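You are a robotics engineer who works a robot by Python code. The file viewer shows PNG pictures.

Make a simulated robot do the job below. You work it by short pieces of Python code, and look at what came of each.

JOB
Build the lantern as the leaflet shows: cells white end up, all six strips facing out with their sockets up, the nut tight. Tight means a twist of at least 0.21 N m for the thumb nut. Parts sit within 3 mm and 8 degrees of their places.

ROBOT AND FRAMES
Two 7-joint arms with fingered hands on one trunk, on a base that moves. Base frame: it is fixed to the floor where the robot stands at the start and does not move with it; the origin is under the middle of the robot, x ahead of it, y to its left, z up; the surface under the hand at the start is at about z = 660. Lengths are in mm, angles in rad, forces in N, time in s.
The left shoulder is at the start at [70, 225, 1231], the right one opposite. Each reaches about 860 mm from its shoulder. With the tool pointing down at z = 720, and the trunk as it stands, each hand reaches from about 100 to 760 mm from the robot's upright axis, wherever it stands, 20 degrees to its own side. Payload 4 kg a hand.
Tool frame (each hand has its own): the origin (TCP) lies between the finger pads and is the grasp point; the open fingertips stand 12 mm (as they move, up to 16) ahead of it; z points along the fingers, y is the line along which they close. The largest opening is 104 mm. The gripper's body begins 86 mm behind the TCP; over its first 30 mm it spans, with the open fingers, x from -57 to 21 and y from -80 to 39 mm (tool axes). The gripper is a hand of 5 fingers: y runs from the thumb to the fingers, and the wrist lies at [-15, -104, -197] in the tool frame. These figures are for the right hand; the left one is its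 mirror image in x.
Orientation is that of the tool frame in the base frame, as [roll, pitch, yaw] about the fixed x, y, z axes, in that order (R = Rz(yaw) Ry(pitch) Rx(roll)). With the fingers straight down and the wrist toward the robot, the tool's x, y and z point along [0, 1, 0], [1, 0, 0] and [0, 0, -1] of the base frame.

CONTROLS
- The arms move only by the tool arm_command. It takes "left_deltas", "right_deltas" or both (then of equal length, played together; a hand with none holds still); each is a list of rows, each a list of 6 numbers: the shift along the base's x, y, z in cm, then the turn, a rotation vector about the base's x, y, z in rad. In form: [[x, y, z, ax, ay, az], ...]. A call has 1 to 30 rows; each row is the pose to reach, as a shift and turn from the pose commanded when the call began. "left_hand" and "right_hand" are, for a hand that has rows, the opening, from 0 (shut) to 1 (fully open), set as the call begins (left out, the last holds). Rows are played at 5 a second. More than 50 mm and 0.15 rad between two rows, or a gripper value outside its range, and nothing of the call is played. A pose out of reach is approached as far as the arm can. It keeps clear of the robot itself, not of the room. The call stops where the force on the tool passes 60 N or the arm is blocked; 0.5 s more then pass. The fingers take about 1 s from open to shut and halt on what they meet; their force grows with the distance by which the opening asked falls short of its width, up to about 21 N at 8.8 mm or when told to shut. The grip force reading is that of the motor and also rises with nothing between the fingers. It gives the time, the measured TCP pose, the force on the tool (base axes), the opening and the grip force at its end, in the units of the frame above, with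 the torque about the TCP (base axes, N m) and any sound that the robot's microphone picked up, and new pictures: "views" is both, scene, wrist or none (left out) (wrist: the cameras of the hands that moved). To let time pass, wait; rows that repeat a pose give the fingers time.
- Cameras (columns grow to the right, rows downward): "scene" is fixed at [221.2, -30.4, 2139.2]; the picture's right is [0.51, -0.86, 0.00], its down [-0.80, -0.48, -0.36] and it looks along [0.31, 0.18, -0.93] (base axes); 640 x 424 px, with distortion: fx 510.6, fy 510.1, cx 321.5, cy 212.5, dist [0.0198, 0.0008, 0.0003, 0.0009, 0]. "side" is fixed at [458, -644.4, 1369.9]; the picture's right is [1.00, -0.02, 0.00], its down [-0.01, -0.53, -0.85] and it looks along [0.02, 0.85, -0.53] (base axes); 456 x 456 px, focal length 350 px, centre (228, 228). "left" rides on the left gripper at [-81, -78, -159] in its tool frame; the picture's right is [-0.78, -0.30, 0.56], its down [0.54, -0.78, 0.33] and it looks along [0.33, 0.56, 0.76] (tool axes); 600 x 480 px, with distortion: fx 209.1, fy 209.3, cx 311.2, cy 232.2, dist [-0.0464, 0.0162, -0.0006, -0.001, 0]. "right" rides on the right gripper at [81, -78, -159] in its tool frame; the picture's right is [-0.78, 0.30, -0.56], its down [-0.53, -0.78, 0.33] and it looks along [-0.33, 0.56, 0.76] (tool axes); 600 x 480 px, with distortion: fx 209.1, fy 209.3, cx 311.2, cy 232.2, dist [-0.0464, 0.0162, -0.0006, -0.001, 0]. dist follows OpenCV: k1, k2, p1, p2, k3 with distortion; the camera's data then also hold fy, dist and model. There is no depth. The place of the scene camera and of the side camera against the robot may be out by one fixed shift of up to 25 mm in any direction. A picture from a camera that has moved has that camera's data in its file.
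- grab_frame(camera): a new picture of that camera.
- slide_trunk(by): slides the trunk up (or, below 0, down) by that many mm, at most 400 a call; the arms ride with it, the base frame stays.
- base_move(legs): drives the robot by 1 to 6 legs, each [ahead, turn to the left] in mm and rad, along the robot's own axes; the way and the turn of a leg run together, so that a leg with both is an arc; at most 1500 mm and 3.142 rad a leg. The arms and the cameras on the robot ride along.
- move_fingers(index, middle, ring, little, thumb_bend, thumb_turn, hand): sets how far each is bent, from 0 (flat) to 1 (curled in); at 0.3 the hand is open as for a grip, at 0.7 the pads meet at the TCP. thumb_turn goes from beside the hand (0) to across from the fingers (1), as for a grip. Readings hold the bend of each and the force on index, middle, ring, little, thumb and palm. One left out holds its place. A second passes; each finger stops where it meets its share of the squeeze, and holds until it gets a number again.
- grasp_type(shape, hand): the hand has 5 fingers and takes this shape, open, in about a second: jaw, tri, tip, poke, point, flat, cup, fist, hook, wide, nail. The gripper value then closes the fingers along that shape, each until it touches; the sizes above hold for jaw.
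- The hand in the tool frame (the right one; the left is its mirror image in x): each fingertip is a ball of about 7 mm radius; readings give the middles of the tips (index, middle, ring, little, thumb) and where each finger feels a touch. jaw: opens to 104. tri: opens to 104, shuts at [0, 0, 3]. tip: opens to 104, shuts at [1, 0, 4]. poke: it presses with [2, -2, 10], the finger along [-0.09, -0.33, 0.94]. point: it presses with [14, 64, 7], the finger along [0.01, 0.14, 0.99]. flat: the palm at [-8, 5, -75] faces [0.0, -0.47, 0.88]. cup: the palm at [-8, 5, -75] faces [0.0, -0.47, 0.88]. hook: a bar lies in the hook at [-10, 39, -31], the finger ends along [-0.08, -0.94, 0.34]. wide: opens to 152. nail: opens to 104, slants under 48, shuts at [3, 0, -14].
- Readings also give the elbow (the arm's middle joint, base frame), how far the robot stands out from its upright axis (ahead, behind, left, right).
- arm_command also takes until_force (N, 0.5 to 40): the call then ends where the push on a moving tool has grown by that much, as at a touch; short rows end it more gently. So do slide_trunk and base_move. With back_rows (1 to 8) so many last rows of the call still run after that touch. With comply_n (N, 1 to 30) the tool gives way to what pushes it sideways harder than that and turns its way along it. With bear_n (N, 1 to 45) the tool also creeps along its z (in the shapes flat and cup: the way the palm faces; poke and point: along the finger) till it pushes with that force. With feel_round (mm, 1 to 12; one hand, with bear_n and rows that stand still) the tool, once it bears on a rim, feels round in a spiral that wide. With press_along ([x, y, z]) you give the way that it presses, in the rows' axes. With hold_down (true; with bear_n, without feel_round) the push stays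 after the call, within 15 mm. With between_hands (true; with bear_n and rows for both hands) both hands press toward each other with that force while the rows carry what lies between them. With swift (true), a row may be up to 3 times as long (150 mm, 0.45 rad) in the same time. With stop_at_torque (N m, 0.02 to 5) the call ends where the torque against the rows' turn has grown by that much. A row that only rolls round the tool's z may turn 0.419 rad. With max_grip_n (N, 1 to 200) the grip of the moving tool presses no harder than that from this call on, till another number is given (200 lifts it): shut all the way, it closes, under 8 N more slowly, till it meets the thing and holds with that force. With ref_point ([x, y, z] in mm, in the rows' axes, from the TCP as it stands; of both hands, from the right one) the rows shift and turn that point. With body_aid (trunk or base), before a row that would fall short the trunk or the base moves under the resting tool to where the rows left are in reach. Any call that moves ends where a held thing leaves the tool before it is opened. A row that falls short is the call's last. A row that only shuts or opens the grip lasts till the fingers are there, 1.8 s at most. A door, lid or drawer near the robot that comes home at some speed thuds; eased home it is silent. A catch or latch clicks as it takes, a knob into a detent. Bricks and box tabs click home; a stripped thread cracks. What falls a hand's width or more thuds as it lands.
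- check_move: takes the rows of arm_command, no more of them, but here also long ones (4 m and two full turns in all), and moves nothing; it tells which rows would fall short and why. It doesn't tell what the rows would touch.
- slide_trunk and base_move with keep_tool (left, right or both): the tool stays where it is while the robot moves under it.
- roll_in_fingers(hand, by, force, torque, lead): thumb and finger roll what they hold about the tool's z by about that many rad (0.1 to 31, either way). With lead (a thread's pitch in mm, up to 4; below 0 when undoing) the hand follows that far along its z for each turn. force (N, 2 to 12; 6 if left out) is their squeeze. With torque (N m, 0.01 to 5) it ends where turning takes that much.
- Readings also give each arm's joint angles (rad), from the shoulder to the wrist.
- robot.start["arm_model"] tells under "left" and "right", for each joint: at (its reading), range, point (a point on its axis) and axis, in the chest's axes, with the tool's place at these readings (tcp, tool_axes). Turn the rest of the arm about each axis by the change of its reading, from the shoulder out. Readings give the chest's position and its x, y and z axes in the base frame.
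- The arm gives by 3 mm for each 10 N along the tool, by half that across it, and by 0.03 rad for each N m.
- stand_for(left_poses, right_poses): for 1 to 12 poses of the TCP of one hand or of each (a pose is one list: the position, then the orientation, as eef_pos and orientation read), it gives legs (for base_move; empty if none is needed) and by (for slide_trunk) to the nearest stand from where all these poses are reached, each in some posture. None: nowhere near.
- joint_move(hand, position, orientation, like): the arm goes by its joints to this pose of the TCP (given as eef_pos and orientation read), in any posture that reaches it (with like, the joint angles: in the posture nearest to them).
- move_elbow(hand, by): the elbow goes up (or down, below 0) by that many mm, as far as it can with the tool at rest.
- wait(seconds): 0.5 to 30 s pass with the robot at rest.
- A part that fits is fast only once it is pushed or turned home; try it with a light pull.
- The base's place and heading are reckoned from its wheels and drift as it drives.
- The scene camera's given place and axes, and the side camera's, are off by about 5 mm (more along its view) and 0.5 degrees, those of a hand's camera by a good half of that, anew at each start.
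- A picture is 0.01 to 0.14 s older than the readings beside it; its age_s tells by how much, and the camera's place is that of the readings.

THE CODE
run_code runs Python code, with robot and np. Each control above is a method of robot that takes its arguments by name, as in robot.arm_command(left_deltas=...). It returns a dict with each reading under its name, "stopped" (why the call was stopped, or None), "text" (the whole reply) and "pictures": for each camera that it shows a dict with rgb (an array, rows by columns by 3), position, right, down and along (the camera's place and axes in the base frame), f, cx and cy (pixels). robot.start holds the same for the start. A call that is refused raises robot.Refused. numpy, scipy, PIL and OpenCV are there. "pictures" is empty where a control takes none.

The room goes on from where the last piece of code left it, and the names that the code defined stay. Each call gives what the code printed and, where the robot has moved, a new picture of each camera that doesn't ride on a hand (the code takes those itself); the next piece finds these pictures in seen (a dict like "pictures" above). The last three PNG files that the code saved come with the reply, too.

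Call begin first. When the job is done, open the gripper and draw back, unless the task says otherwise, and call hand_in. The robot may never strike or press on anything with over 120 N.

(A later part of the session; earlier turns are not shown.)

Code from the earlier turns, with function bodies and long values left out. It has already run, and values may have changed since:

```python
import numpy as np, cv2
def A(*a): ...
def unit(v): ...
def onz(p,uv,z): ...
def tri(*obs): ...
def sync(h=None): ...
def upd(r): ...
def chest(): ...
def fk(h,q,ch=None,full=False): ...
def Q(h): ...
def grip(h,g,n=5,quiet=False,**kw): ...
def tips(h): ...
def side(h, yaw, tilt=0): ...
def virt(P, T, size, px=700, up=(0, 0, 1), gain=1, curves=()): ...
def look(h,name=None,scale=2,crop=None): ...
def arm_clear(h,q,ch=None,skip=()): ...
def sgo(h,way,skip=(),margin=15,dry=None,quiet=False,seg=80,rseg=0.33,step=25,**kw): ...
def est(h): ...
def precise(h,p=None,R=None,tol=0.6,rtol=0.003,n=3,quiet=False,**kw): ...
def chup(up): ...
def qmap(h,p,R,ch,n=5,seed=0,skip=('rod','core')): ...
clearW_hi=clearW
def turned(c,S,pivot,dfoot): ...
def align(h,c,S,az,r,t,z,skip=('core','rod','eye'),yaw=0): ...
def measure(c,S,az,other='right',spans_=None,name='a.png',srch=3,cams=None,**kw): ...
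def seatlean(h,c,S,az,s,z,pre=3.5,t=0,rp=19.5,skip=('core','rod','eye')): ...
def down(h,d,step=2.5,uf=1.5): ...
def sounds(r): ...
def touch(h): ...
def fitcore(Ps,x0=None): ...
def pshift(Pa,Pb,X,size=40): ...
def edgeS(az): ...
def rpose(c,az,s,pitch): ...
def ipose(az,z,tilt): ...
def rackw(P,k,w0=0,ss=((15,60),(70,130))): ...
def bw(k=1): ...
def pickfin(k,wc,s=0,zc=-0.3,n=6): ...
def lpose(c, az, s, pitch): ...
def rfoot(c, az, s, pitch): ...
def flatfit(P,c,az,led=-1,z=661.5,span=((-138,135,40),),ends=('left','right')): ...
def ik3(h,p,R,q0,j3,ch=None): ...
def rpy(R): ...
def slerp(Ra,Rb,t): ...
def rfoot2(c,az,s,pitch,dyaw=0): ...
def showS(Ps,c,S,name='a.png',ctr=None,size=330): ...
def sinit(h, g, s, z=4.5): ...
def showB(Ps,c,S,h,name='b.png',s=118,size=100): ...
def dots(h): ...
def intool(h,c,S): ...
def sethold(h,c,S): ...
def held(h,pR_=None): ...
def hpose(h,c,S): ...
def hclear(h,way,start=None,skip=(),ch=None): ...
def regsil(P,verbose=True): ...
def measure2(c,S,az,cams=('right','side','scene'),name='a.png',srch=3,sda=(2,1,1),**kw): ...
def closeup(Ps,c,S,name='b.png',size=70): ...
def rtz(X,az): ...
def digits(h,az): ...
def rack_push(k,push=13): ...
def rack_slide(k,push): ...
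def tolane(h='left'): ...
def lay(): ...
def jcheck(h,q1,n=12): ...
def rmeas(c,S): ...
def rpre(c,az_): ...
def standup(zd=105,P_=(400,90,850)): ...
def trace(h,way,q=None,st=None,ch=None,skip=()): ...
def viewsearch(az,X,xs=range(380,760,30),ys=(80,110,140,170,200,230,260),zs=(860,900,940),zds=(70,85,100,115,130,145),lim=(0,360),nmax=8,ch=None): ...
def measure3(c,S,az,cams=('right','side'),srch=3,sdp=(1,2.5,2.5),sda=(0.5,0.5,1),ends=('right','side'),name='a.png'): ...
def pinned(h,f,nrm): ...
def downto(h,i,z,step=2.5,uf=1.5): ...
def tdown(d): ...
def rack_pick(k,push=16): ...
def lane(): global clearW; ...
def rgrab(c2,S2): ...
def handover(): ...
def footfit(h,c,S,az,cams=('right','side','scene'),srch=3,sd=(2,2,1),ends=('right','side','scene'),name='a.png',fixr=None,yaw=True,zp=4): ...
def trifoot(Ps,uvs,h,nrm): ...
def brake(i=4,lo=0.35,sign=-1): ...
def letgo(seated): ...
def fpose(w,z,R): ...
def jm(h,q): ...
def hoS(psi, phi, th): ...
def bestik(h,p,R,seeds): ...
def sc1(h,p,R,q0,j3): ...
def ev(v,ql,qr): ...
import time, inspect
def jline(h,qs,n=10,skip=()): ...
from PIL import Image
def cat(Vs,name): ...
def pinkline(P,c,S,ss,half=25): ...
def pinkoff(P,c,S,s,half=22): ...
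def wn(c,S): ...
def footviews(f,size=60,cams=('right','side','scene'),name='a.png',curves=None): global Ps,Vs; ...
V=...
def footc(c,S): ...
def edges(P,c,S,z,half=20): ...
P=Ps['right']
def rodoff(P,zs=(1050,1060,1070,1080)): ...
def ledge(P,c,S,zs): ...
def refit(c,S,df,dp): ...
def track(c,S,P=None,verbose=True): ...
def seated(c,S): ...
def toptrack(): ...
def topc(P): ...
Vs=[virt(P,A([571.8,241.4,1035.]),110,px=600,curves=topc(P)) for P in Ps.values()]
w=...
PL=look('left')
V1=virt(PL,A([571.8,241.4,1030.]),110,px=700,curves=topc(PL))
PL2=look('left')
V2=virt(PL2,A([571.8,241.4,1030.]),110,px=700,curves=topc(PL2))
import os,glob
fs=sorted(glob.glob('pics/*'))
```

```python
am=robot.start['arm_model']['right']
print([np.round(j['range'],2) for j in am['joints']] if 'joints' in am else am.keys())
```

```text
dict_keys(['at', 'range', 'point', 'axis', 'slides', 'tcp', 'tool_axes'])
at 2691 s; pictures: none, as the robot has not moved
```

```python
RNG=A(am['range']); print(RNG.T)
seed=A([1.4,-0.2,-1.6,0.95,-2.0,0.92,-2.6]); seed2=A([1.49,-0.2,-1.7,0.8,1.5,-0.8,0.0])
def marg(q): return np.min(np.minimum(q-RNG[:,0],RNG[:,1]-q))
for zc in (1250,1320,1390):
    ch=chup(zc-chest()[0][2])
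    for yaw in (110,120,130,140,150,160):
        R=side('right',yaw,90); row=[]
        for j3 in (-1.2,-1.6,-2.0):
            q,e=ik3('right',A([571.8,241.4,1080]),R,seed2,j3,ch)
            row.append('%s e%.2f m%.2f b%d'%(np.round(q,2),e,marg(q),arm_clear('right',q,ch,('rod','core'))[1]))
        print(zc,yaw,' | '.join(row))
```

```text
[[-1.152 -0.401 -2.566  0.035 -2.862 -2.007 -3.002]
 [ 2.967  2.566  2.566  2.513  2.862  2.007  3.002]]
1250 110 [ 1.4  -0.37 -1.2   0.97  0.69 -1.41  0.88] e0.00 m0.03 b178 | [ 1.66 -0.33 -1.6   0.97  1.12 -1.21  1.04] e0.00 m0.08 b184 | [ 1.91 -0.38 -2.    0.97  1.57 -0.96  1.11] e0.00 m0.02 b165
1250 120 [ 1.4  -0.32 -1.2   0.99  0.78 -1.33  0.71] e0.00 m0.08 b183 | [ 1.65 -0.28 -1.6   0.99  1.19 -1.11  0.86] e0.00 m0.12 b190 | [ 1.9  -0.34 -2.    0.99  1.63 -0.86  0.91] e0.00 m0.06 b171
1250 130 [ 1.41 -0.29 -1.2   0.99  0.89 -1.26  0.52] e0.00 m0.11 b187 | [ 1.65 -0.25 -1.6   0.99  1.29 -1.03  0.65] e0.00 m0.15 b193 | [ 1.89 -0.31 -2.    0.99  1.74 -0.78  0.67] e0.00 m0.10 b175
1250 140 [ 1.42 -0.27 -1.2   0.96  1.02 -1.2   0.3 ] e0.00 m0.13 b190 | [ 1.65 -0.23 -1.6   0.96  1.43 -0.97  0.4 ] e0.00 m0.17 b195 | [ 1.88 -0.29 -2.    0.96  1.9  -0.73  0.37] e0.00 m0.12 b179
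1250 150 [ 1.43 -0.27 -1.2   0.9   1.17 -1.15  0.06] e0.00 m0.13 b190 | [ 1.64 -0.23 -1.6   0.9   1.59 -0.94  0.11] e0.00 m0.17 b195 | [ 1.86 -0.28 -2.    0.9   2.09 -0.72  0.03] e0.00 m0.12 b181
1250 160 [ 1.45 -0.29 -1.2   0.81  1.33 -1.14 -0.2 ] e0.00 m0.12 b189 | [ 1.64 -0.25 -1.6   0.81  1.77 -0.95 -0.19] e0.00 m0.15 b193 | [ 1.83 -0.3  -2.    0.81  2.29 -0.77 -0.31] e0.00 m0.11 b182
1320 110 [ 1.23 -0.37 -1.2   0.96  0.53 -1.34  0.87] e0.00 m0.03 b166 | [ 1.49 -0.33 -1.6   0.96  0.95 -1.17  1.07] e0.00 m0.07 b184 | [ 1.73 -0.38 -2.    0.96  1.37 -0.93  1.19] e0.00 m0.02 b176
1320 120 [ 1.24 -0.33 -1.2   0.99  0.63 -1.26  0.7 ] e0.00 m0.08 b172 | [ 1.49 -0.28 -1.6   0.99  1.02 -1.07  0.89] e0.00 m0.12 b189 | [ 1.74 -0.34 -2.    0.99  1.43 -0.83  0.99] e0.00 m0.06 b182
1320 130 [ 1.25 -0.29 -1.2   0.99  0.75 -1.19  0.5 ] e0.00 m0.11 b176 | [ 1.49 -0.25 -1.6   0.99  1.13 -0.98  0.67] e0.00 m0.15 b193 | [ 1.73 -0.31 -2.    0.99  1.54 -0.74  0.75] e0.00 m0.09 b186
1320 140 [ 1.26 -0.28 -1.2   0.96  0.89 -1.12  0.28] e0.00 m0.13 b179 | [ 1.49 -0.24 -1.6   0.96  1.27 -0.91  0.41] e0.00 m0.16 b194 | [ 1.72 -0.29 -2.    0.96  1.7  -0.67  0.44] e0.00 m0.11 b188
1320 150 [ 1.28 -0.27 -1.2   0.9   1.05 -1.08  0.03] e0.00 m0.13 b181 | [ 1.49 -0.24 -1.6   0.9   1.45 -0.87  0.12] e0.00 m0.16 b194 | [ 1.7  -0.28 -2.    0.9   1.93 -0.65  0.08] e0.00 m0.12 b189
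1320 160 [ 1.31 -0.29 -1.2   0.8   1.22 -1.07 -0.24] e0.00 m0.11 b182 | [ 1.5  -0.26 -1.6   0.8   1.65 -0.88 -0.21] e0.00 m0.14 b193 | [ 1.68 -0.3  -2.    0.8   2.16 -0.69 -0.3 ] e0.00 m0.10 b188
1390 110 [ 1.09 -0.39 -1.2   0.88  0.4  -1.23  0.86] e0.00 m0.02 b148 | [ 1.32 -0.35 -1.6   0.88  0.79 -1.1   1.06] e0.00 m0.05 b173 | [ 1.55 -0.4  -2.    0.88  1.19 -0.9   1.21] e0.00 m0.00 b176
1390 120 [ 1.1  -0.34 -1.2   0.91  0.51 -1.15  0.67] e0.00 m0.06 b154 | [ 1.33 -0.3  -1.6   0.91  0.87 -1.    0.88] e0.00 m0.10 b179 | [ 1.55 -0.35 -2.    0.91  1.25 -0.8   1.02] e0.00 m0.05 b182
1390 130 [ 1.11 -0.31 -1.2   0.91  0.64 -1.08  0.46] e0.00 m0.09 b159 | [ 1.33 -0.27 -1.6   0.91  0.99 -0.91  0.65] e0.00 m0.13 b183 | [ 1.55 -0.32 -2.    0.91  1.36 -0.7   0.77] e0.00 m0.08 b186
1390 140 [ 1.13 -0.29 -1.2   0.88  0.79 -1.02  0.23] e0.00 m0.11 b163 | [ 1.34 -0.26 -1.6   0.88  1.15 -0.84  0.38] e0.00 m0.14 b185 | [ 1.55 -0.31 -2.    0.88  1.55 -0.63  0.45] e0.00 m0.10 b188
1390 150 [ 1.15 -0.3  -1.2   0.82  0.97 -0.98 -0.04] e0.00 m0.11 b166 | [ 1.35 -0.26 -1.6   0.82  1.35 -0.8   0.07] e0.00 m0.14 b185 | [ 1.54 -0.31 -2.    0.82  1.8  -0.6   0.06] e0.00 m0.10 b188
1390 160 [ 1.19 -0.32 -1.2   0.71  1.16 -0.97 -0.33] e0.00 m0.08 b168 | [ 1.35 -0.29 -1.6   0.71  1.58 -0.81 -0.28] e0.00 m0.11 b182 | [ 1.52 -0.33 -2.    0.71  2.07 -0.64 -0.35] e0.00 m0.08 b185
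at 2691 s; pictures: none, as the robot has not moved
```

```python
BD=A([445.4,-49.4])
seedB=A([0.6,0.3,-1.2,1.5,1.0,-0.9,0.8])
for yaw in (80,100,120,140):
    for z in (680,800):
        row=[]
        for j3 in (-0.9,-1.3):
            q,e=ik3('right',A([*BD,z]),side('right',yaw,90),seedB,j3)
            row.append('%s e%.2f m%.2f %s'%(np.round(q,2),e,marg(q),np.round(arm_clear('right',q,None,('mat',)))))
        print(yaw,z,' | '.join(row))
```

```text
80 680 [ 0.17  0.16 -0.9   1.35 -0.39 -1.05  1.25] e0.00 m0.56 [135.  63.] | [ 0.41  0.28 -1.3   1.35 -0.19 -1.13  1.55] e0.00 m0.68 [128. 106.]
80 800 [ 0.21  0.24 -0.9   1.77 -0.25 -1.41  1.11] e0.00 m0.60 [144.  69.] | [ 0.53  0.4  -1.3   1.77 -0.03 -1.46  1.47] e0.00 m0.55 [124. 123.]
100 680 [ 0.18  0.25 -0.9   1.4  -0.2  -0.84  0.88] e0.00 m0.65 [126.  86.] | [ 0.42  0.37 -1.3   1.4  -0.12 -0.89  1.24] e0.00 m0.77 [112. 124.]
100 800 [ 0.23  0.36 -0.9   1.81 -0.05 -1.21  0.82] e0.00 m0.70 [152.  93.] | [ 0.54  0.5  -1.3   1.81  0.06 -1.2   1.18] e0.00 m0.70 [123. 137.]
120 680 [ 0.21  0.32 -0.9   1.39  0.14 -0.68  0.4 ] e0.00 m0.72 [102. 109.] | [ 0.45  0.43 -1.3   1.39  0.1  -0.65  0.82] e0.00 m0.83 [ 94. 144.]
120 800 [ 0.28  0.45 -0.9   1.81  0.23 -1.03  0.45] e0.00 m0.71 [140. 122.] | [ 0.58  0.58 -1.3   1.81  0.26 -0.95  0.81] e0.00 m0.71 [128. 159.]
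140 680 [ 0.28  0.35 -0.9   1.33  0.61 -0.63 -0.24] e0.00 m0.75 [ 80. 128.] | [ 0.5   0.46 -1.3   1.33  0.58 -0.49  0.14] e0.00 m0.86 [ 78. 165.]
140 800 [ 0.34  0.49 -0.9   1.75  0.58 -0.93 -0.01] e0.00 m0.77 [131. 150.] | [ 0.63  0.62 -1.3   1.75  0.59 -0.77  0.31] e0.00 m0.77 [130. 185.]
at 2691 s; pictures: none, as the robot has not moved
```

```python
r=sgo('right',[(A([580,30,985.]),side('right',85,0))])
qT,e=ik3('right',A([*BD,800.]),side('right',120,90),seedB,-1.3); print(qT,e)
print(jcheck('right',qT))
for t in np.linspace(0,1,7):
    q=Q('right')*(1-t)+qT*t; print(np.round(fk('right',q)[0]))
```

```text
R t=2694 p [581.3, 30.8, 986.8] F [-0.7, 0.2, 0.0] T [-0.01, -0.01, 0.0] gap 30.3 grip 0.1 ff [0.0, 0.1, 0.1, 0.0, 0.0, 0.0]  
  q [ 1.115  0.529 -1.925  1.452  1.66   0.654  1.18 ] elbow [329.2, -374.2, 1149.4] out [638.0, 270.0, 449.0, 453.0] chest z 1288.4 clear (np.float64(75.70294085874625), 'bottle')
[ 0.577  0.577 -1.3    1.804  0.255 -0.955  0.814] 2.2737367544323206e-15
(np.float64(75.70294085874625), 'bottle')
[579.  29. 988.]
[516.  66. 947.]
[464.  80. 906.]
[430.  73. 866.]
[419.  48. 831.]
[427.   7. 807.]
[445. -49. 800.]
at 2694 s; pictures: scene, side
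```

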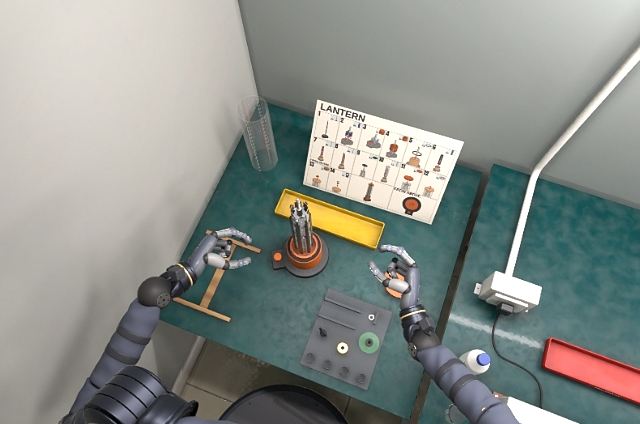

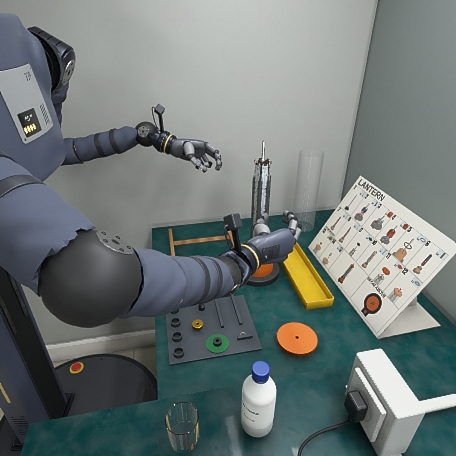

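```python
r=jm('right',qT); print(np.round(Q('right'),2),np.round(est('right')[0]))
r=sgo('right',[(A([BD[0]+20,BD[1]-10,745.]),side('right',120,90))])
P=look('right'); PB1=P
Image.fromarray(P['rgb']).resize((1200,960)).save('b.png')
Vs=[virt(P,A([*BD,672.]),80,px=600),virt(P,A([393.4,6.6,675.]),60,px=600),virt(P,A([511.3,-20.6,668.]),60,px=600)]
cat(Vs,'a.png')
```

```text
[ 1.12  0.53 -1.92  1.45  1.66  0.65  1.18] [581.  30. 987.]
Traceback (most recent call last):
  File "code497", line 2, in <module>
    r=sgo('right',[(A([BD[0]+20,BD[1]-10,745.]),side('right',120,90))])
  File "code71", line 29, in sgo
    if res[3][0]<margin or res[4]>0.01: raise RuntimeError('DRY %s e=%.3f'%(res[3],res[4]))
                                        ^^^^^^^^^^^^^^^^^^^^^^^^^^^^^^^^^^^^^^^^^^^^^^^^^^^
RuntimeError: DRY (31.1, 'mat') e=0.142
at 2694 s; pictures: none, as the robot has not moved
```

```python
print(r if not isinstance(r,dict) else r['text'][:400])
p_,R_=fk('right',qT)[:2]
try:
    r=robot.joint_move(hand='right',position=list(map(float,p_)),orientation=list(map(float,rpy(R_))),like=list(map(float,qT))); upd(r); sync('right'); print(r['stopped'],np.round(Q('right'),2),np.round(est('right')[0]))
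except robot.Refused as e: print('refused',e)
```

```text
0.8089134699909694
None [ 0.55  0.58 -1.26  1.82  0.25 -0.96  0.78] [445. -50. 801.]
at 2696 s; pictures: scene, side
```

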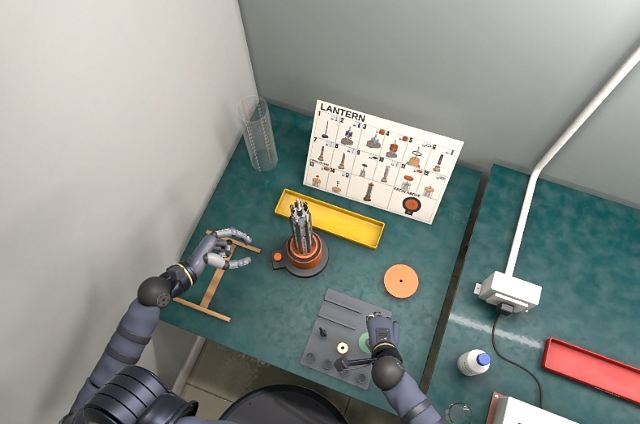

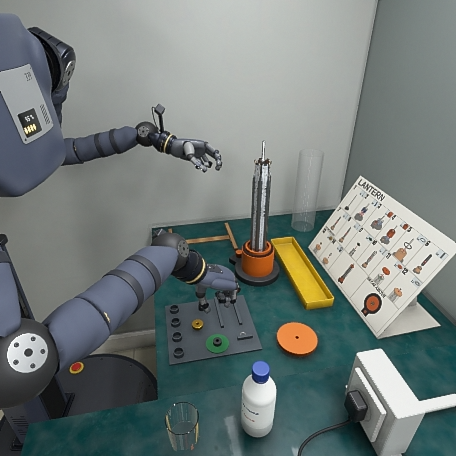

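```python
def jmove(h,q):
    assert h=='right'
    p_,R_=fk(h,q)[:2]
    r=robot.joint_move(hand=h,position=list(map(float,p_)),orientation=list(map(float,rpy(R_))),like=list(map(float,q))); upd(r); sync(h)
    print('jmove',r['stopped'],np.round(Q(h),2),np.round(est(h)[0])); return r
r=sgo('right',[(A([BD[0]+45,BD[1]-45,730.]),side('right',120,90))])
P=look('right'); PB1=P
Image.fromarray(P['rgb']).resize((1200,960)).save('b.png')
Vs=[virt(P,A([*BD,672.]),80,px=600),virt(P,A([393.4,6.6,675.]),60,px=600),virt(P,A([511.3,-20.6,668.]),60,px=600)]
cat(Vs,'a.png')
```

```text
R t=2698 p [490.1, -93.7, 731.7] F [0.4, 0.8, -0.9] T [0.01, 0.02, -0.02] gap 30.3 grip 0.0 ff [0.0, 0.1, 0.0, 0.0, 0.0, 0.0]  
  q [ 0.56   0.567 -1.274  1.497  0.34  -0.668  0.67 ] elbow [225.6, -386.6, 1043.2] out [551.0, 270.0, 449.0, 462.0] chest z 1287.9 clear (np.float64(31.606411315434855), 'mat')
at 2698 s; pictures: scene, side, b.png, a.png
```

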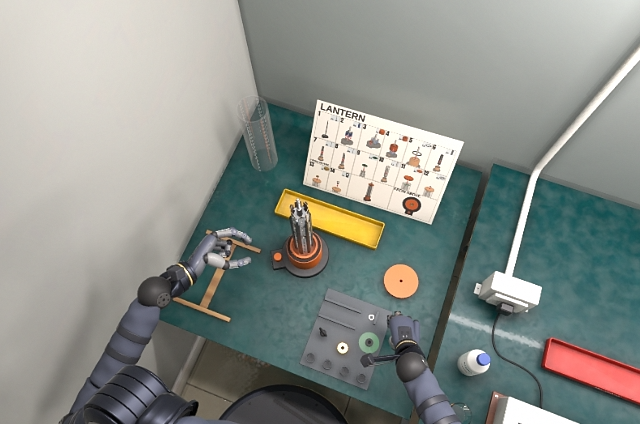

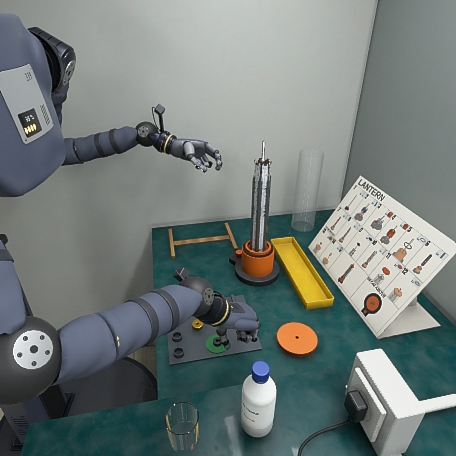

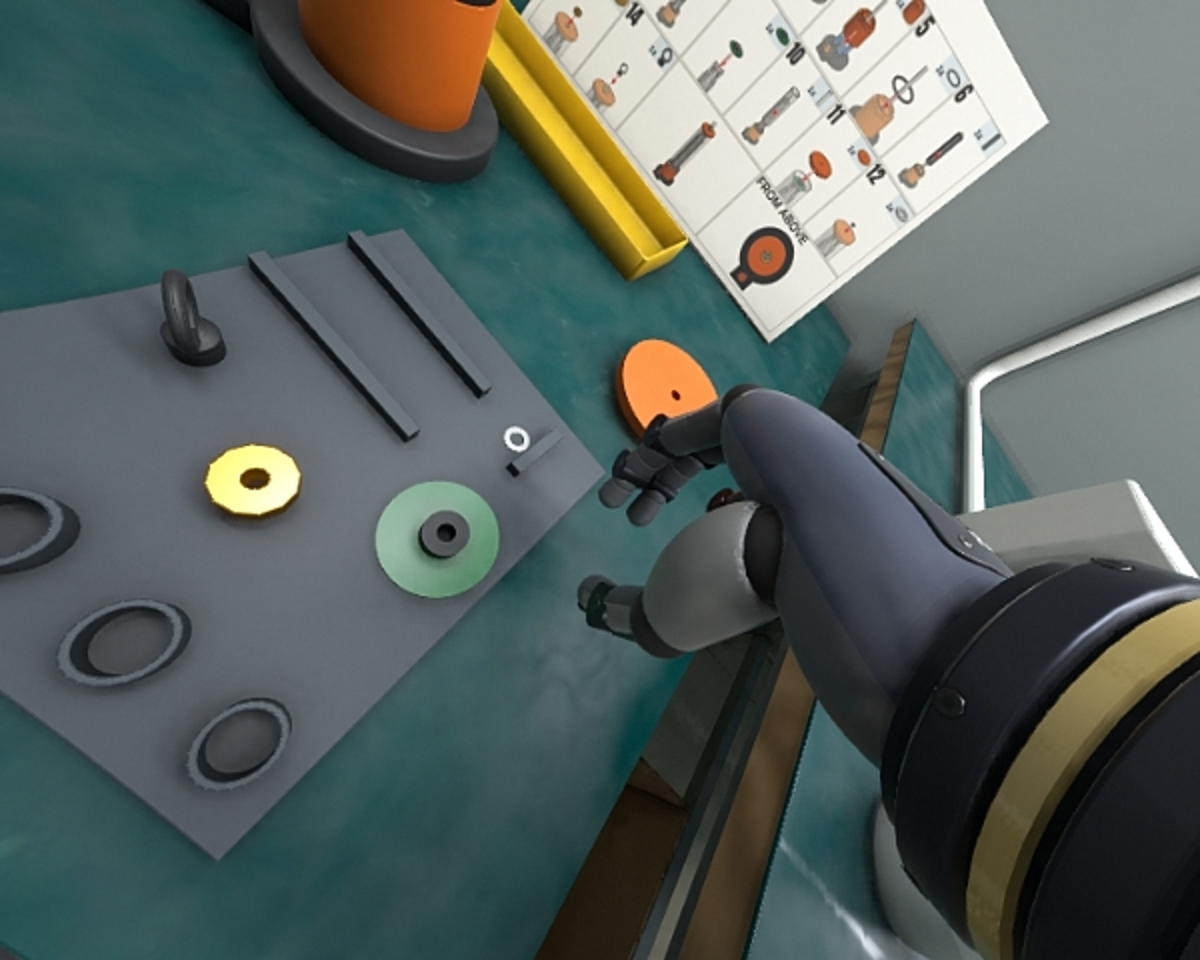

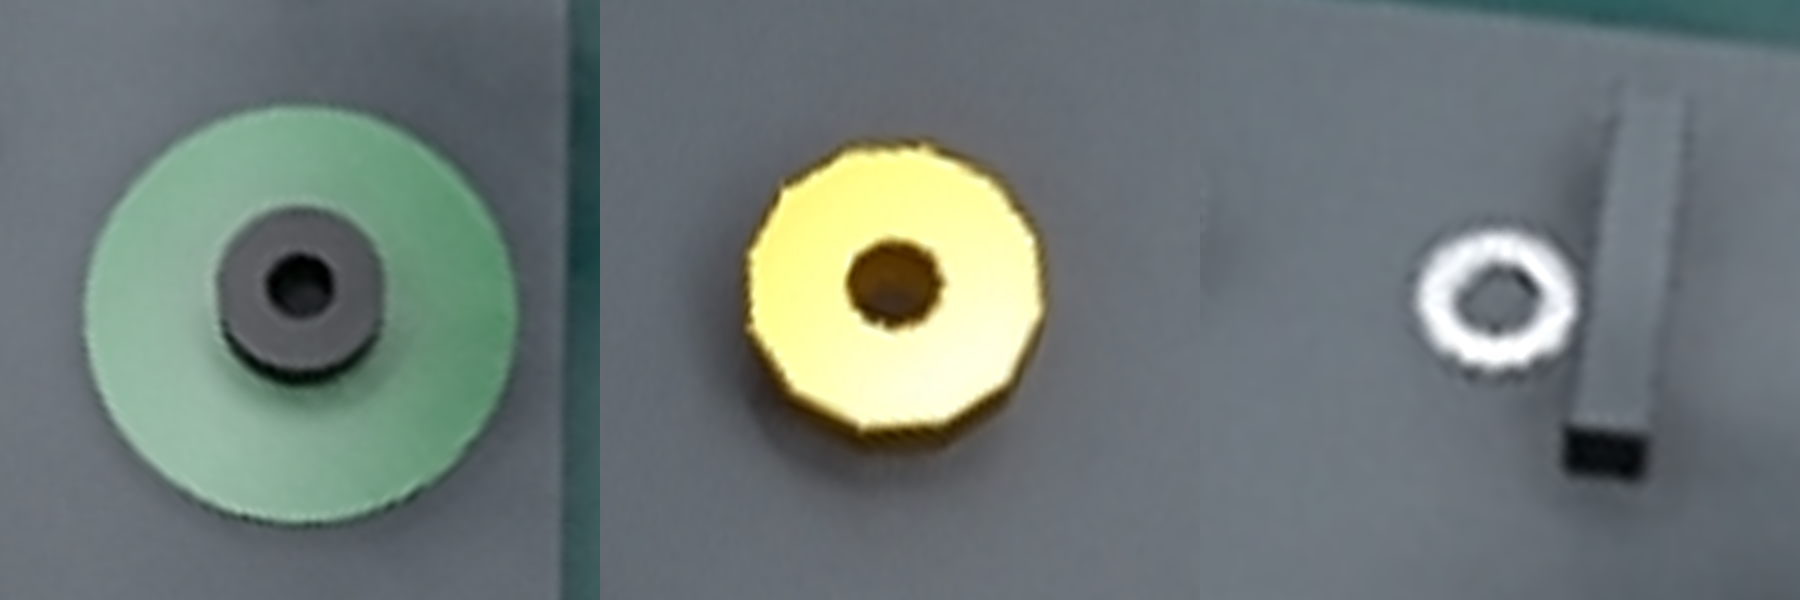

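```python
V0=Vs
r=sgo('right',[(A([470,10,735.]),side('right',100,55))])
P=look('right'); PB2=P
Vs=[virt(P,A([*BD,672.]),80,px=600),virt(P,A([393.4,6.6,675.]),60,px=600),virt(P,A([511.3,-20.6,668.]),60,px=600)]
cat(Vs,'a.png'); print(P['position'])
Image.fromarray(P['rgb']).resize((1200,960)).save('b.png')
```

```text
R t=2701 p [469.3, 8.8, 734.5] F [-0.2, 0.8, 0.5] T [-0.02, 0.0, -0.01] gap 30.3 grip 0.0 ff [0.1, 0.0, 0.0, 0.0, 0.0, 0.1]  
  q [ 0.37   0.419 -1.073  1.384  0.506 -0.394  0.925] elbow [189.9, -342.8, 1002.0] out [534.0, 270.0, 450.0, 423.0] chest z 1287.9 clear (np.float64(30.07068163055169), 'mat')
[399.102 -28.774 909.367]
at 2701 s; pictures: scene, side, a.png, b.png
```

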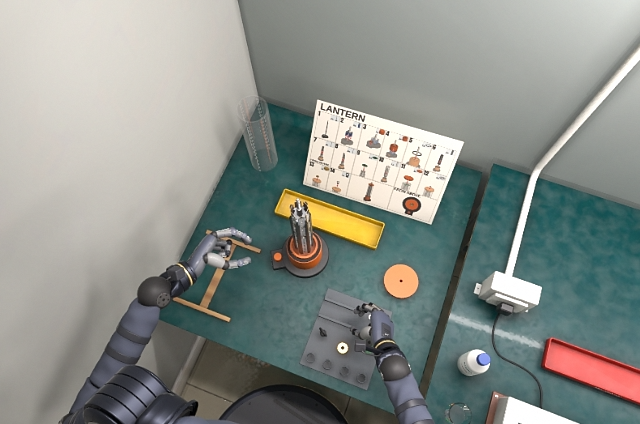

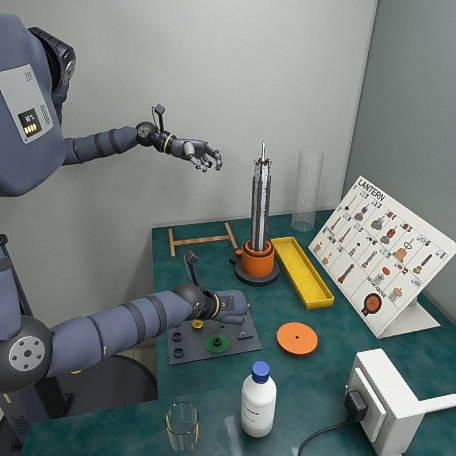

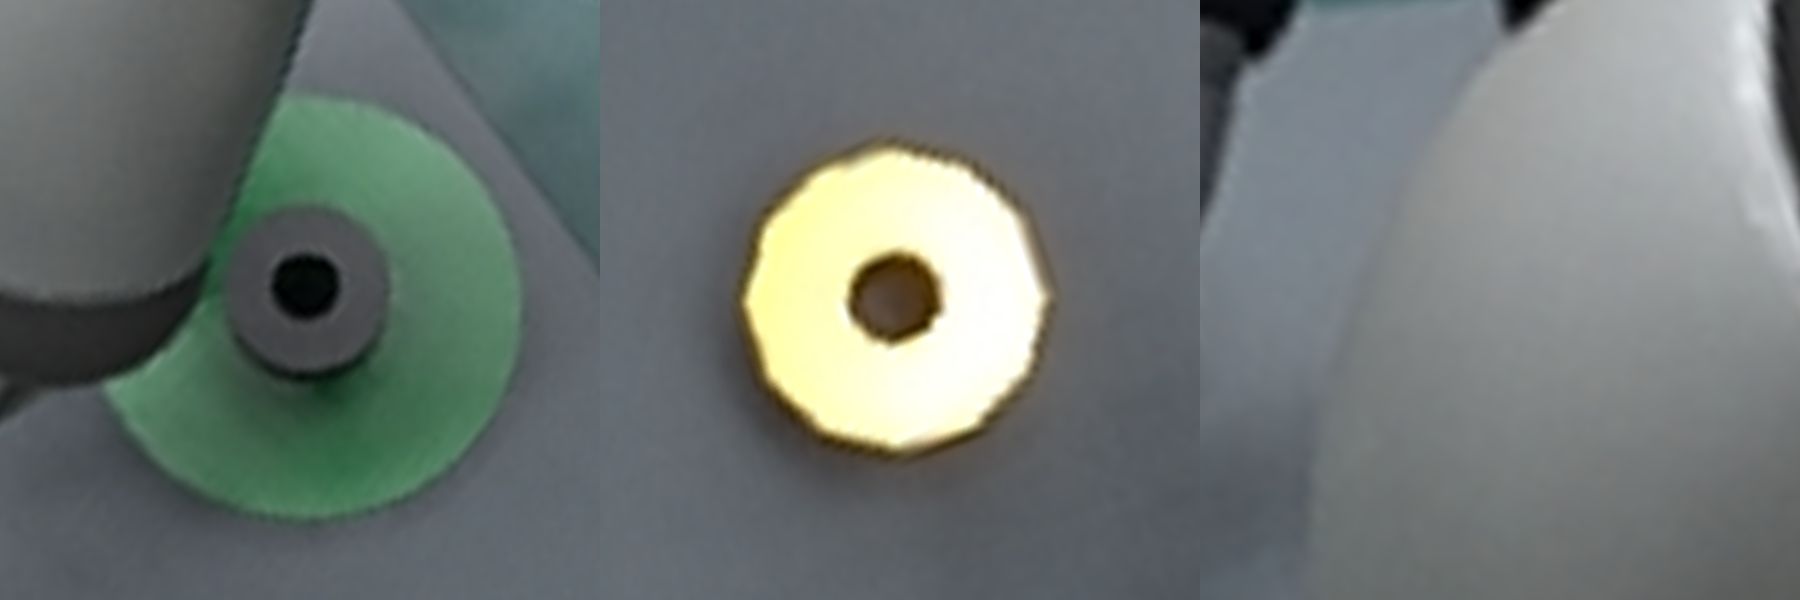

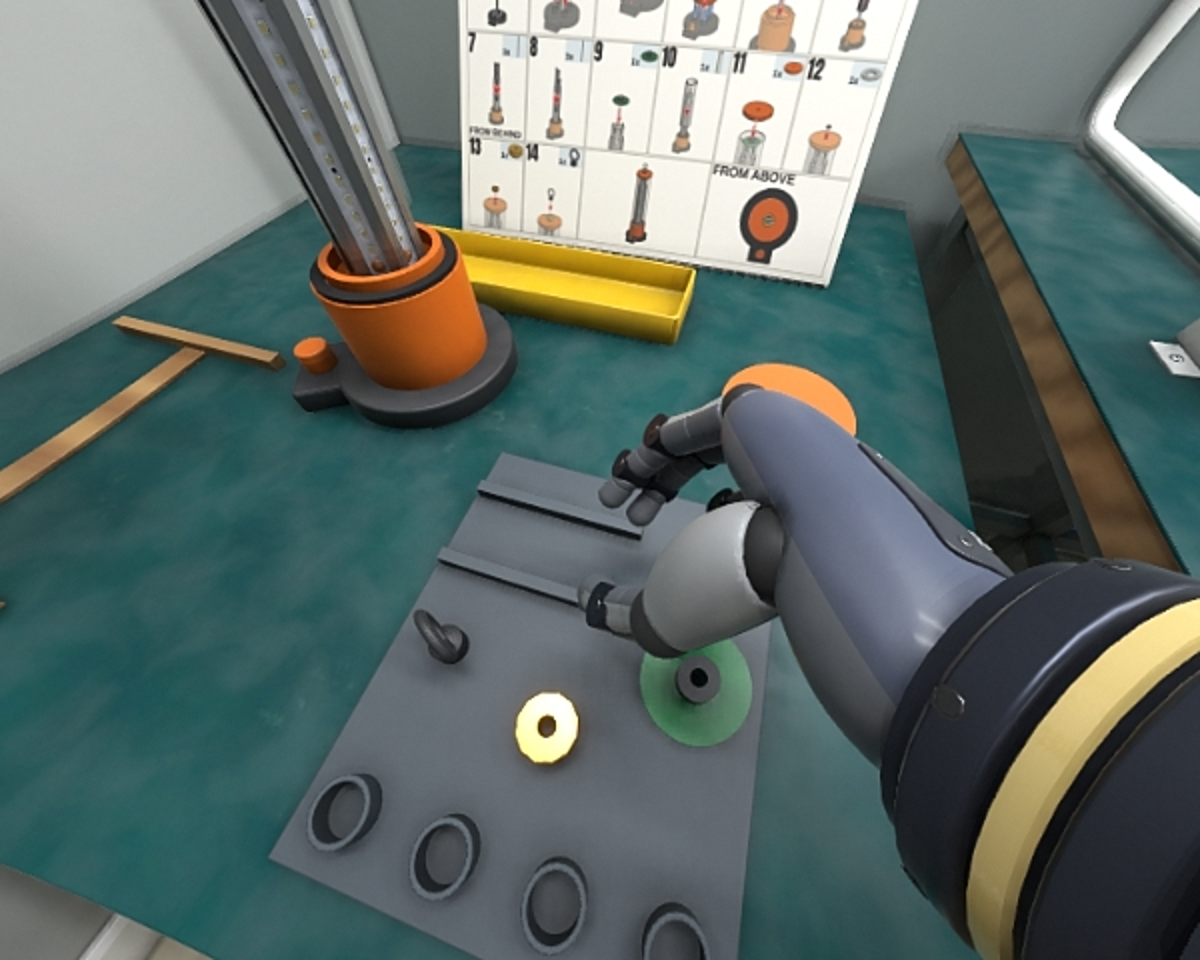

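```python
for z in (676,680,684): print(z,onz(V0[0],301,287,z),onz(Vs[0],306,288,z))
print('disc',onz(V0[0],301,315,667.6))
print(tri((V0[0],(301,287)),(Vs[0],(306,288))))
print('nut',tri((V0[1],(296,284)),(Vs[1],(296,298))), 'washer',onz(V0[2],297,298,667.5))
print(tips('right') if callable(tips) else '')
```

```text
Traceback (most recent call last):
  File "code501", line 1, in <module>
    for z in (676,680,684): print(z,onz(V0[0],301,287,z),onz(Vs[0],306,288,z))
                                    ~~~^^^^^^^^^^^^^^^^^
TypeError: onz() takes 3 positional arguments but 4 were given
at 2701 s; pictures: none, as the robot has not moved
```

```python
for z in (676,680,684): print(z,onz(V0[0],(301,287),z),onz(Vs[0],(306,288),z))
print('disc',onz(V0[0],(301,315),667.6))
print(tri((V0[0],(301,287)),(Vs[0],(306,288))))
print('nut',tri((V0[1],(296,284)),(Vs[1],(296,298))), 'washer',onz(V0[2],(297,298),667.5))
```

```text
676 [446.028 -49.382 676.   ] [445.771 -50.427 676.   ]
680 [444.867 -49.663 680.   ] [444.971 -50.056 680.   ]
684 [443.705 -49.944 684.   ] [444.171 -49.685 684.   ]
disc [444.614 -49.732 667.6  ]
(array([444.525, -49.839, 681.611]), array([0.1, 0.1]))
nut (array([393.034,   5.599, 682.858]), array([0.2, 0.2])) washer [511.712 -20.14  667.5  ]
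at 2701 s; pictures: none, as the robot has not moved
```

```python
clearW=clearW_hi
BD=A([444.6,-49.8]); Rv=side('right',120,90)
r=grip('right',0.30,max_grip_n=6)
pb=A([*BD,0])-1.2*Rv[:,1]
r=sgo('right',[(A([*pb[:2],735.]),Rv)],skip=('mat',))
r=sgo('right',[(A([*pb[:2],700.]),Rv)],skip=('mat','table'))
precise('right',A([*pb[:2],692.]),Rv)
P=look('right')
def circ(c,r,n=36,R=np.eye(3)): 
    a=np.linspace(0,2*np.pi,n,endpoint=False); return A(c)+(R@np.c_[r*np.cos(a),r*np.sin(a),0*a].T).T
V=virt(P,A([*BD,678.]),80,px=800,curves=[circ([*BD,681],11),circ([*BD,681],4.5,16),circ([*BD,667.6],29,60)]); cat([V],'a.png')
print(touch('right'))
```

```text
R t=2702 p [469.4, 8.3, 734.5] F [-1.4, -0.4, -0.3] T [0.03, 0.01, 0.03] gap 30.3 grip 0.1 ff [0.0, 0.0, 0.1, 0.0, 0.1, 0.0]  
R t=2704 p [443.5, -51.8, 736.3] F [-0.7, -0.5, 0.2] T [0.02, 0.01, 0.05] gap 30.3 grip 0.0 ff [0.0, 0.0, 0.0, 0.0, 0.0, 0.1]  
  q [ 0.45   0.506 -1.236  1.613  0.171 -0.812  0.75 ] elbow [206.6, -369.5, 1023.9] out [505.0, 270.0, 449.0, 444.0] chest z 1286.9 clear (np.float64(33.02735991816576), 'mat')
R t=2705 p [444.1, -50.1, 699.8] F [0.5, 0.4, 0.0] T [0.03, -0.01, -0.01] gap 30.3 grip 0.0 ff [0.0, 0.0, 0.1, 0.1, 0.0, 0.1]  
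  q [ 0.421  0.457 -1.237  1.484  0.133 -0.717  0.752] elbow [199.8, -354.4, 1011.1] out [505.0, 270.0, 449.0, 431.0] chest z 1286.9 clear (np.float64(-1.8679449488849968), 'mat')
Traceback (most recent call last):
  File "code503", line 7, in <module>
    precise('right',A([*pb[:2],692.]),Rv)
    ~~~~~~~^^^^^^^^^^^^^^^^^^^^^^^^^^^^^^
  File "code73", line 11, in precise
    if np.linalg.norm(p-CMD[h][0])>1e-6 or np.abs(R-CMD[h][1]).max()>1e-6: mv(h,(p,R),quiet=True,hold=1,**kw)
                                                                           ~~^^^^^^^^^^^^^^^^^^^^^^^^^^^^^^^^
RuntimeError: CLEAR (-9.8, 'mat')
at 2705 s; pictures: scene, side
```

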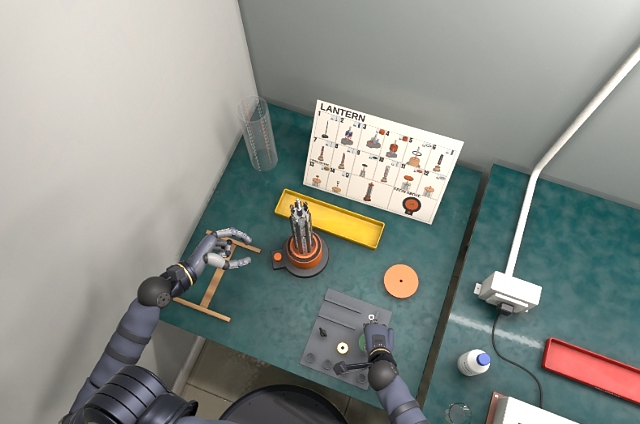

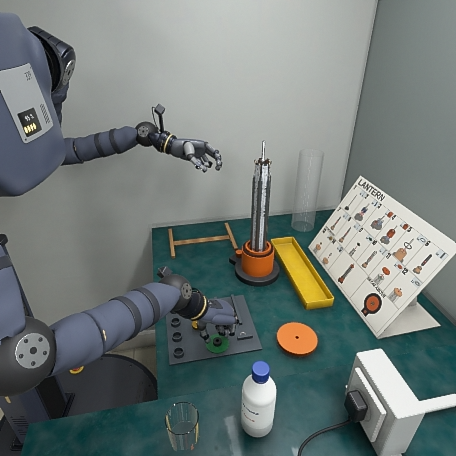

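```python
SM=('mat','table')
precise('right',A([*pb[:2],692.]),Rv,skip=SM)
P=look('right')
def circ(c,r,n=36,R=np.eye(3)): 
    a=np.linspace(0,2*np.pi,n,endpoint=False); return A(c)+(R@np.c_[r*np.cos(a),r*np.sin(a),0*a].T).T
V=virt(P,A([*BD,678.]),80,px=800,curves=[circ([*BD,681],11),circ([*BD,681],4.5,16),circ([*BD,667.6],29,60)]); cat([V],'a.png')
print(touch('right'))
```

```text
precise right 2 [443.6 -50.4 692. ] err [-0.07  0.16  0.96] [-0.29  0.36  0.4 ]
[[0.0, 0.0, 0.1, 0.0, 0.1, 0.1], [[9.3, 22.8, 3.7], [-9.2, 23.5, 3.8], [-24.8, -6.5, -54.7], [-36.0, -8.3, -61.2], [-0.6, -24.4, 2.8]], [[8.2, -1.3, 3.7], [-9.5, 0.1, 3.7], None, None, [0.9, -3.2, 2.7]]]
at 2708 s; pictures: scene, side, a.png
```

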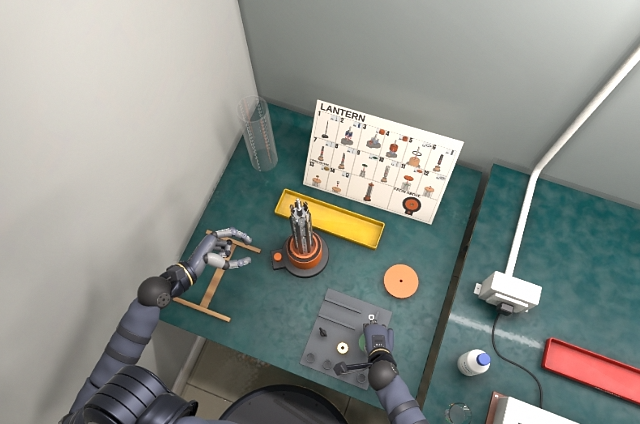

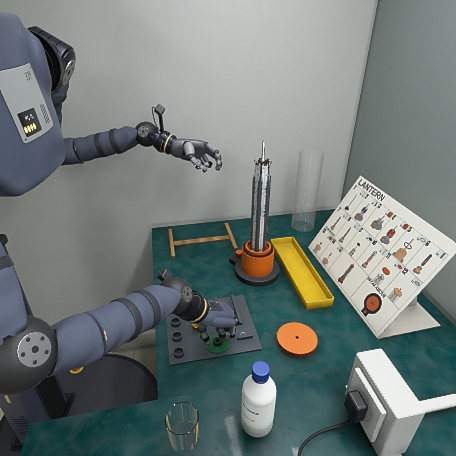

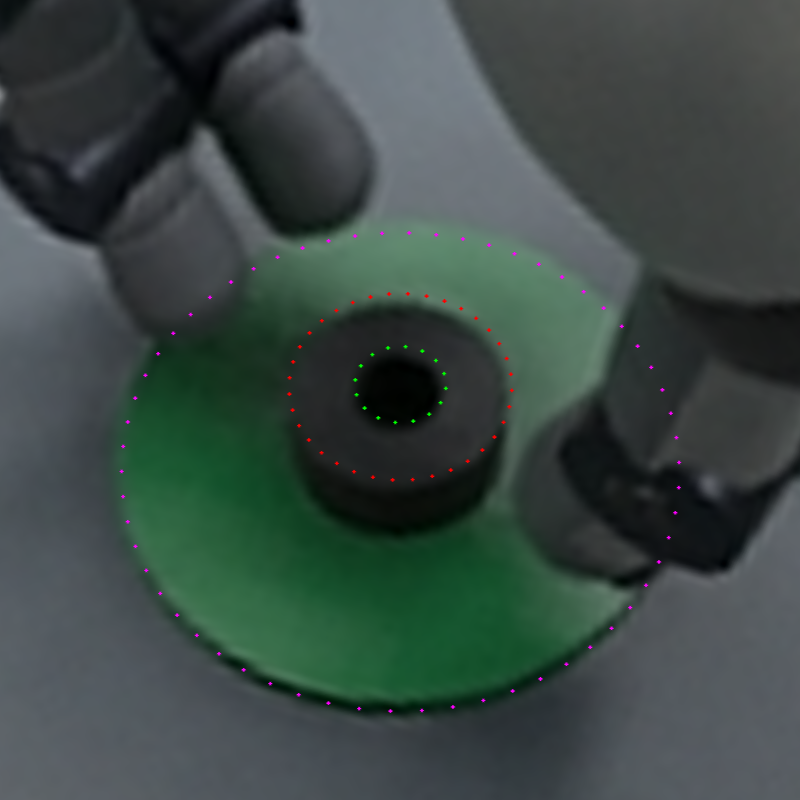

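```python
def vdown(h,d,step=1.5,uf=2,dirn=None):
    sync(h)
    dirn=A([0,0,-1.]) if dirn is None else unit(dirn)
    n=int(np.ceil(d/step)); tot=0; p0=est(h)[0].copy()
    while n>0:
        k=min(n,30); rows=[[*(dirn*min(step*(i+1),d-tot)/10),0,0,0] for i in range(k)]
        r=robot.arm_command(**{h+'_deltas':rows},until_force=uf); upd(r); 
        if r['stopped']: break
        tot+=min(step*k,d-tot); n-=k
    sync(h)
    print('vdown',np.round(est(h)[0],1),'F',r[h+'_ft_force'],'ff',r[h+'_finger forces'],r['stopped'],sounds(r))
    return r
r=vdown('right',16,step=1.0,uf=1.5)
print(touch('right'))
```

```text
vdown [443.3 -49.7 681.6] F [0.4, 0.3, 1.3] ff [0.6, 0.1, 0.1, 0.2, 0.1, 0.1] stopped in row 15 (right hand): the force on the tool changed by as much as was asked; the commanded pose now lies on the row's line, as far along as the tool got []
[[0.6, 0.1, 0.1, 0.2, 0.1, 0.1], [[9.3, 22.8, 3.7], [-9.2, 23.5, 3.8], [-24.8, -6.5, -54.7], [-36.0, -8.3, -61.2], [-0.6, -24.4, 2.8]], [[12.9, 23.5, 12.1], None, None, None, None]]
at 2712 s; pictures: scene, side
```

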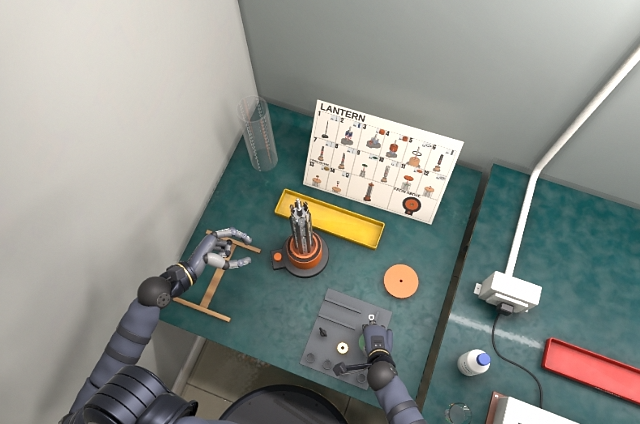

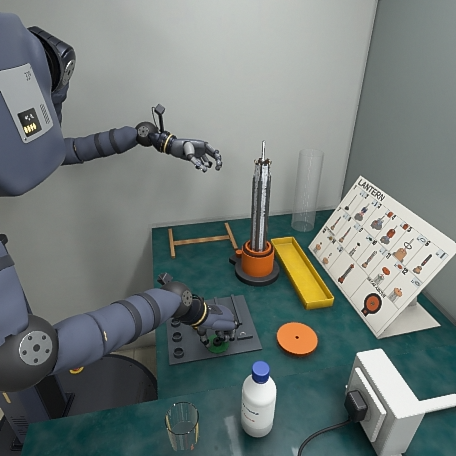

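```python
r=grip('right',0.0,max_grip_n=6)
print(touch('right'))
pe,Re=est('right'); zpick=pe[2]
r=sgo('right',[(pe+A([0,0,15.]),Re)],skip=SM,step=3)
print(touch('right'))
P=look('right'); pe,Re=est('right'); cb=A([*BD,0])+A([0,0,pe[2]-zpick])
V=virt(P,cb+[0,0,678.],80,px=800,curves=[circ(cb+[0,0,679.5],11),circ(cb+[0,0,679.5],4.5,16),circ(cb+[0,0,669.3],29,60)])
Pd=look('side'); V2=virt(Pd,cb+[0,0,678.],100,px=800)
cat([V,V2],'a.png')
```

```text
R t=2713 p [442.8, -50.3, 682.1] F [-0.5, -0.4, -0.8] T [0.03, -0.01, -0.02] gap 14.9 grip 4.4 ff [3.0, 2.2, 0.0, 0.1, 4.6, 0.0]  
[[3.0, 2.2, 0.0, 0.1, 4.6, 0.0], [[9.0, 13.9, 3.8], [-8.6, 15.5, 4.0], [-24.7, -6.9, -62.4], [-35.8, -7.5, -68.2], [0.0, -15.0, 3.1]], [[5.2, 10.8, 5.4], [-6.0, 11.0, 4.4], None, None, [0.1, -10.2, 3.1]]]
R t=2715 p [441.7, -50.3, 694.6] F [-0.3, -0.4, 0.4] T [-0.02, -0.01, -0.01] gap 14.3 grip 6.2 ff [2.6, 3.0, 0.0, 0.0, 5.2, 0.0]  
  q [ 0.414  0.452 -1.232  1.463  0.133 -0.698  0.738] elbow [199.9, -352.8, 1010.8] out [499.0, 270.0, 449.0, 429.0] chest z 1286.9 clear (np.float64(-7.873662820653976), 'mat')
[[2.6, 3.0, 0.0, 0.0, 5.2, 0.0], [[7.5, 14.2, 3.8], [-8.6, 15.5, 4.0], [-24.8, -5.2, -64.9], [-37.6, -5.1, -70.3], [0.0, -15.0, 3.1]], [[5.2, 9.9, 4.9], [-5.7, 10.5, 3.7], None, None, [-0.3, -8.9, 4.8]]]
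at 2715 s; pictures: scene, side, a.png
```

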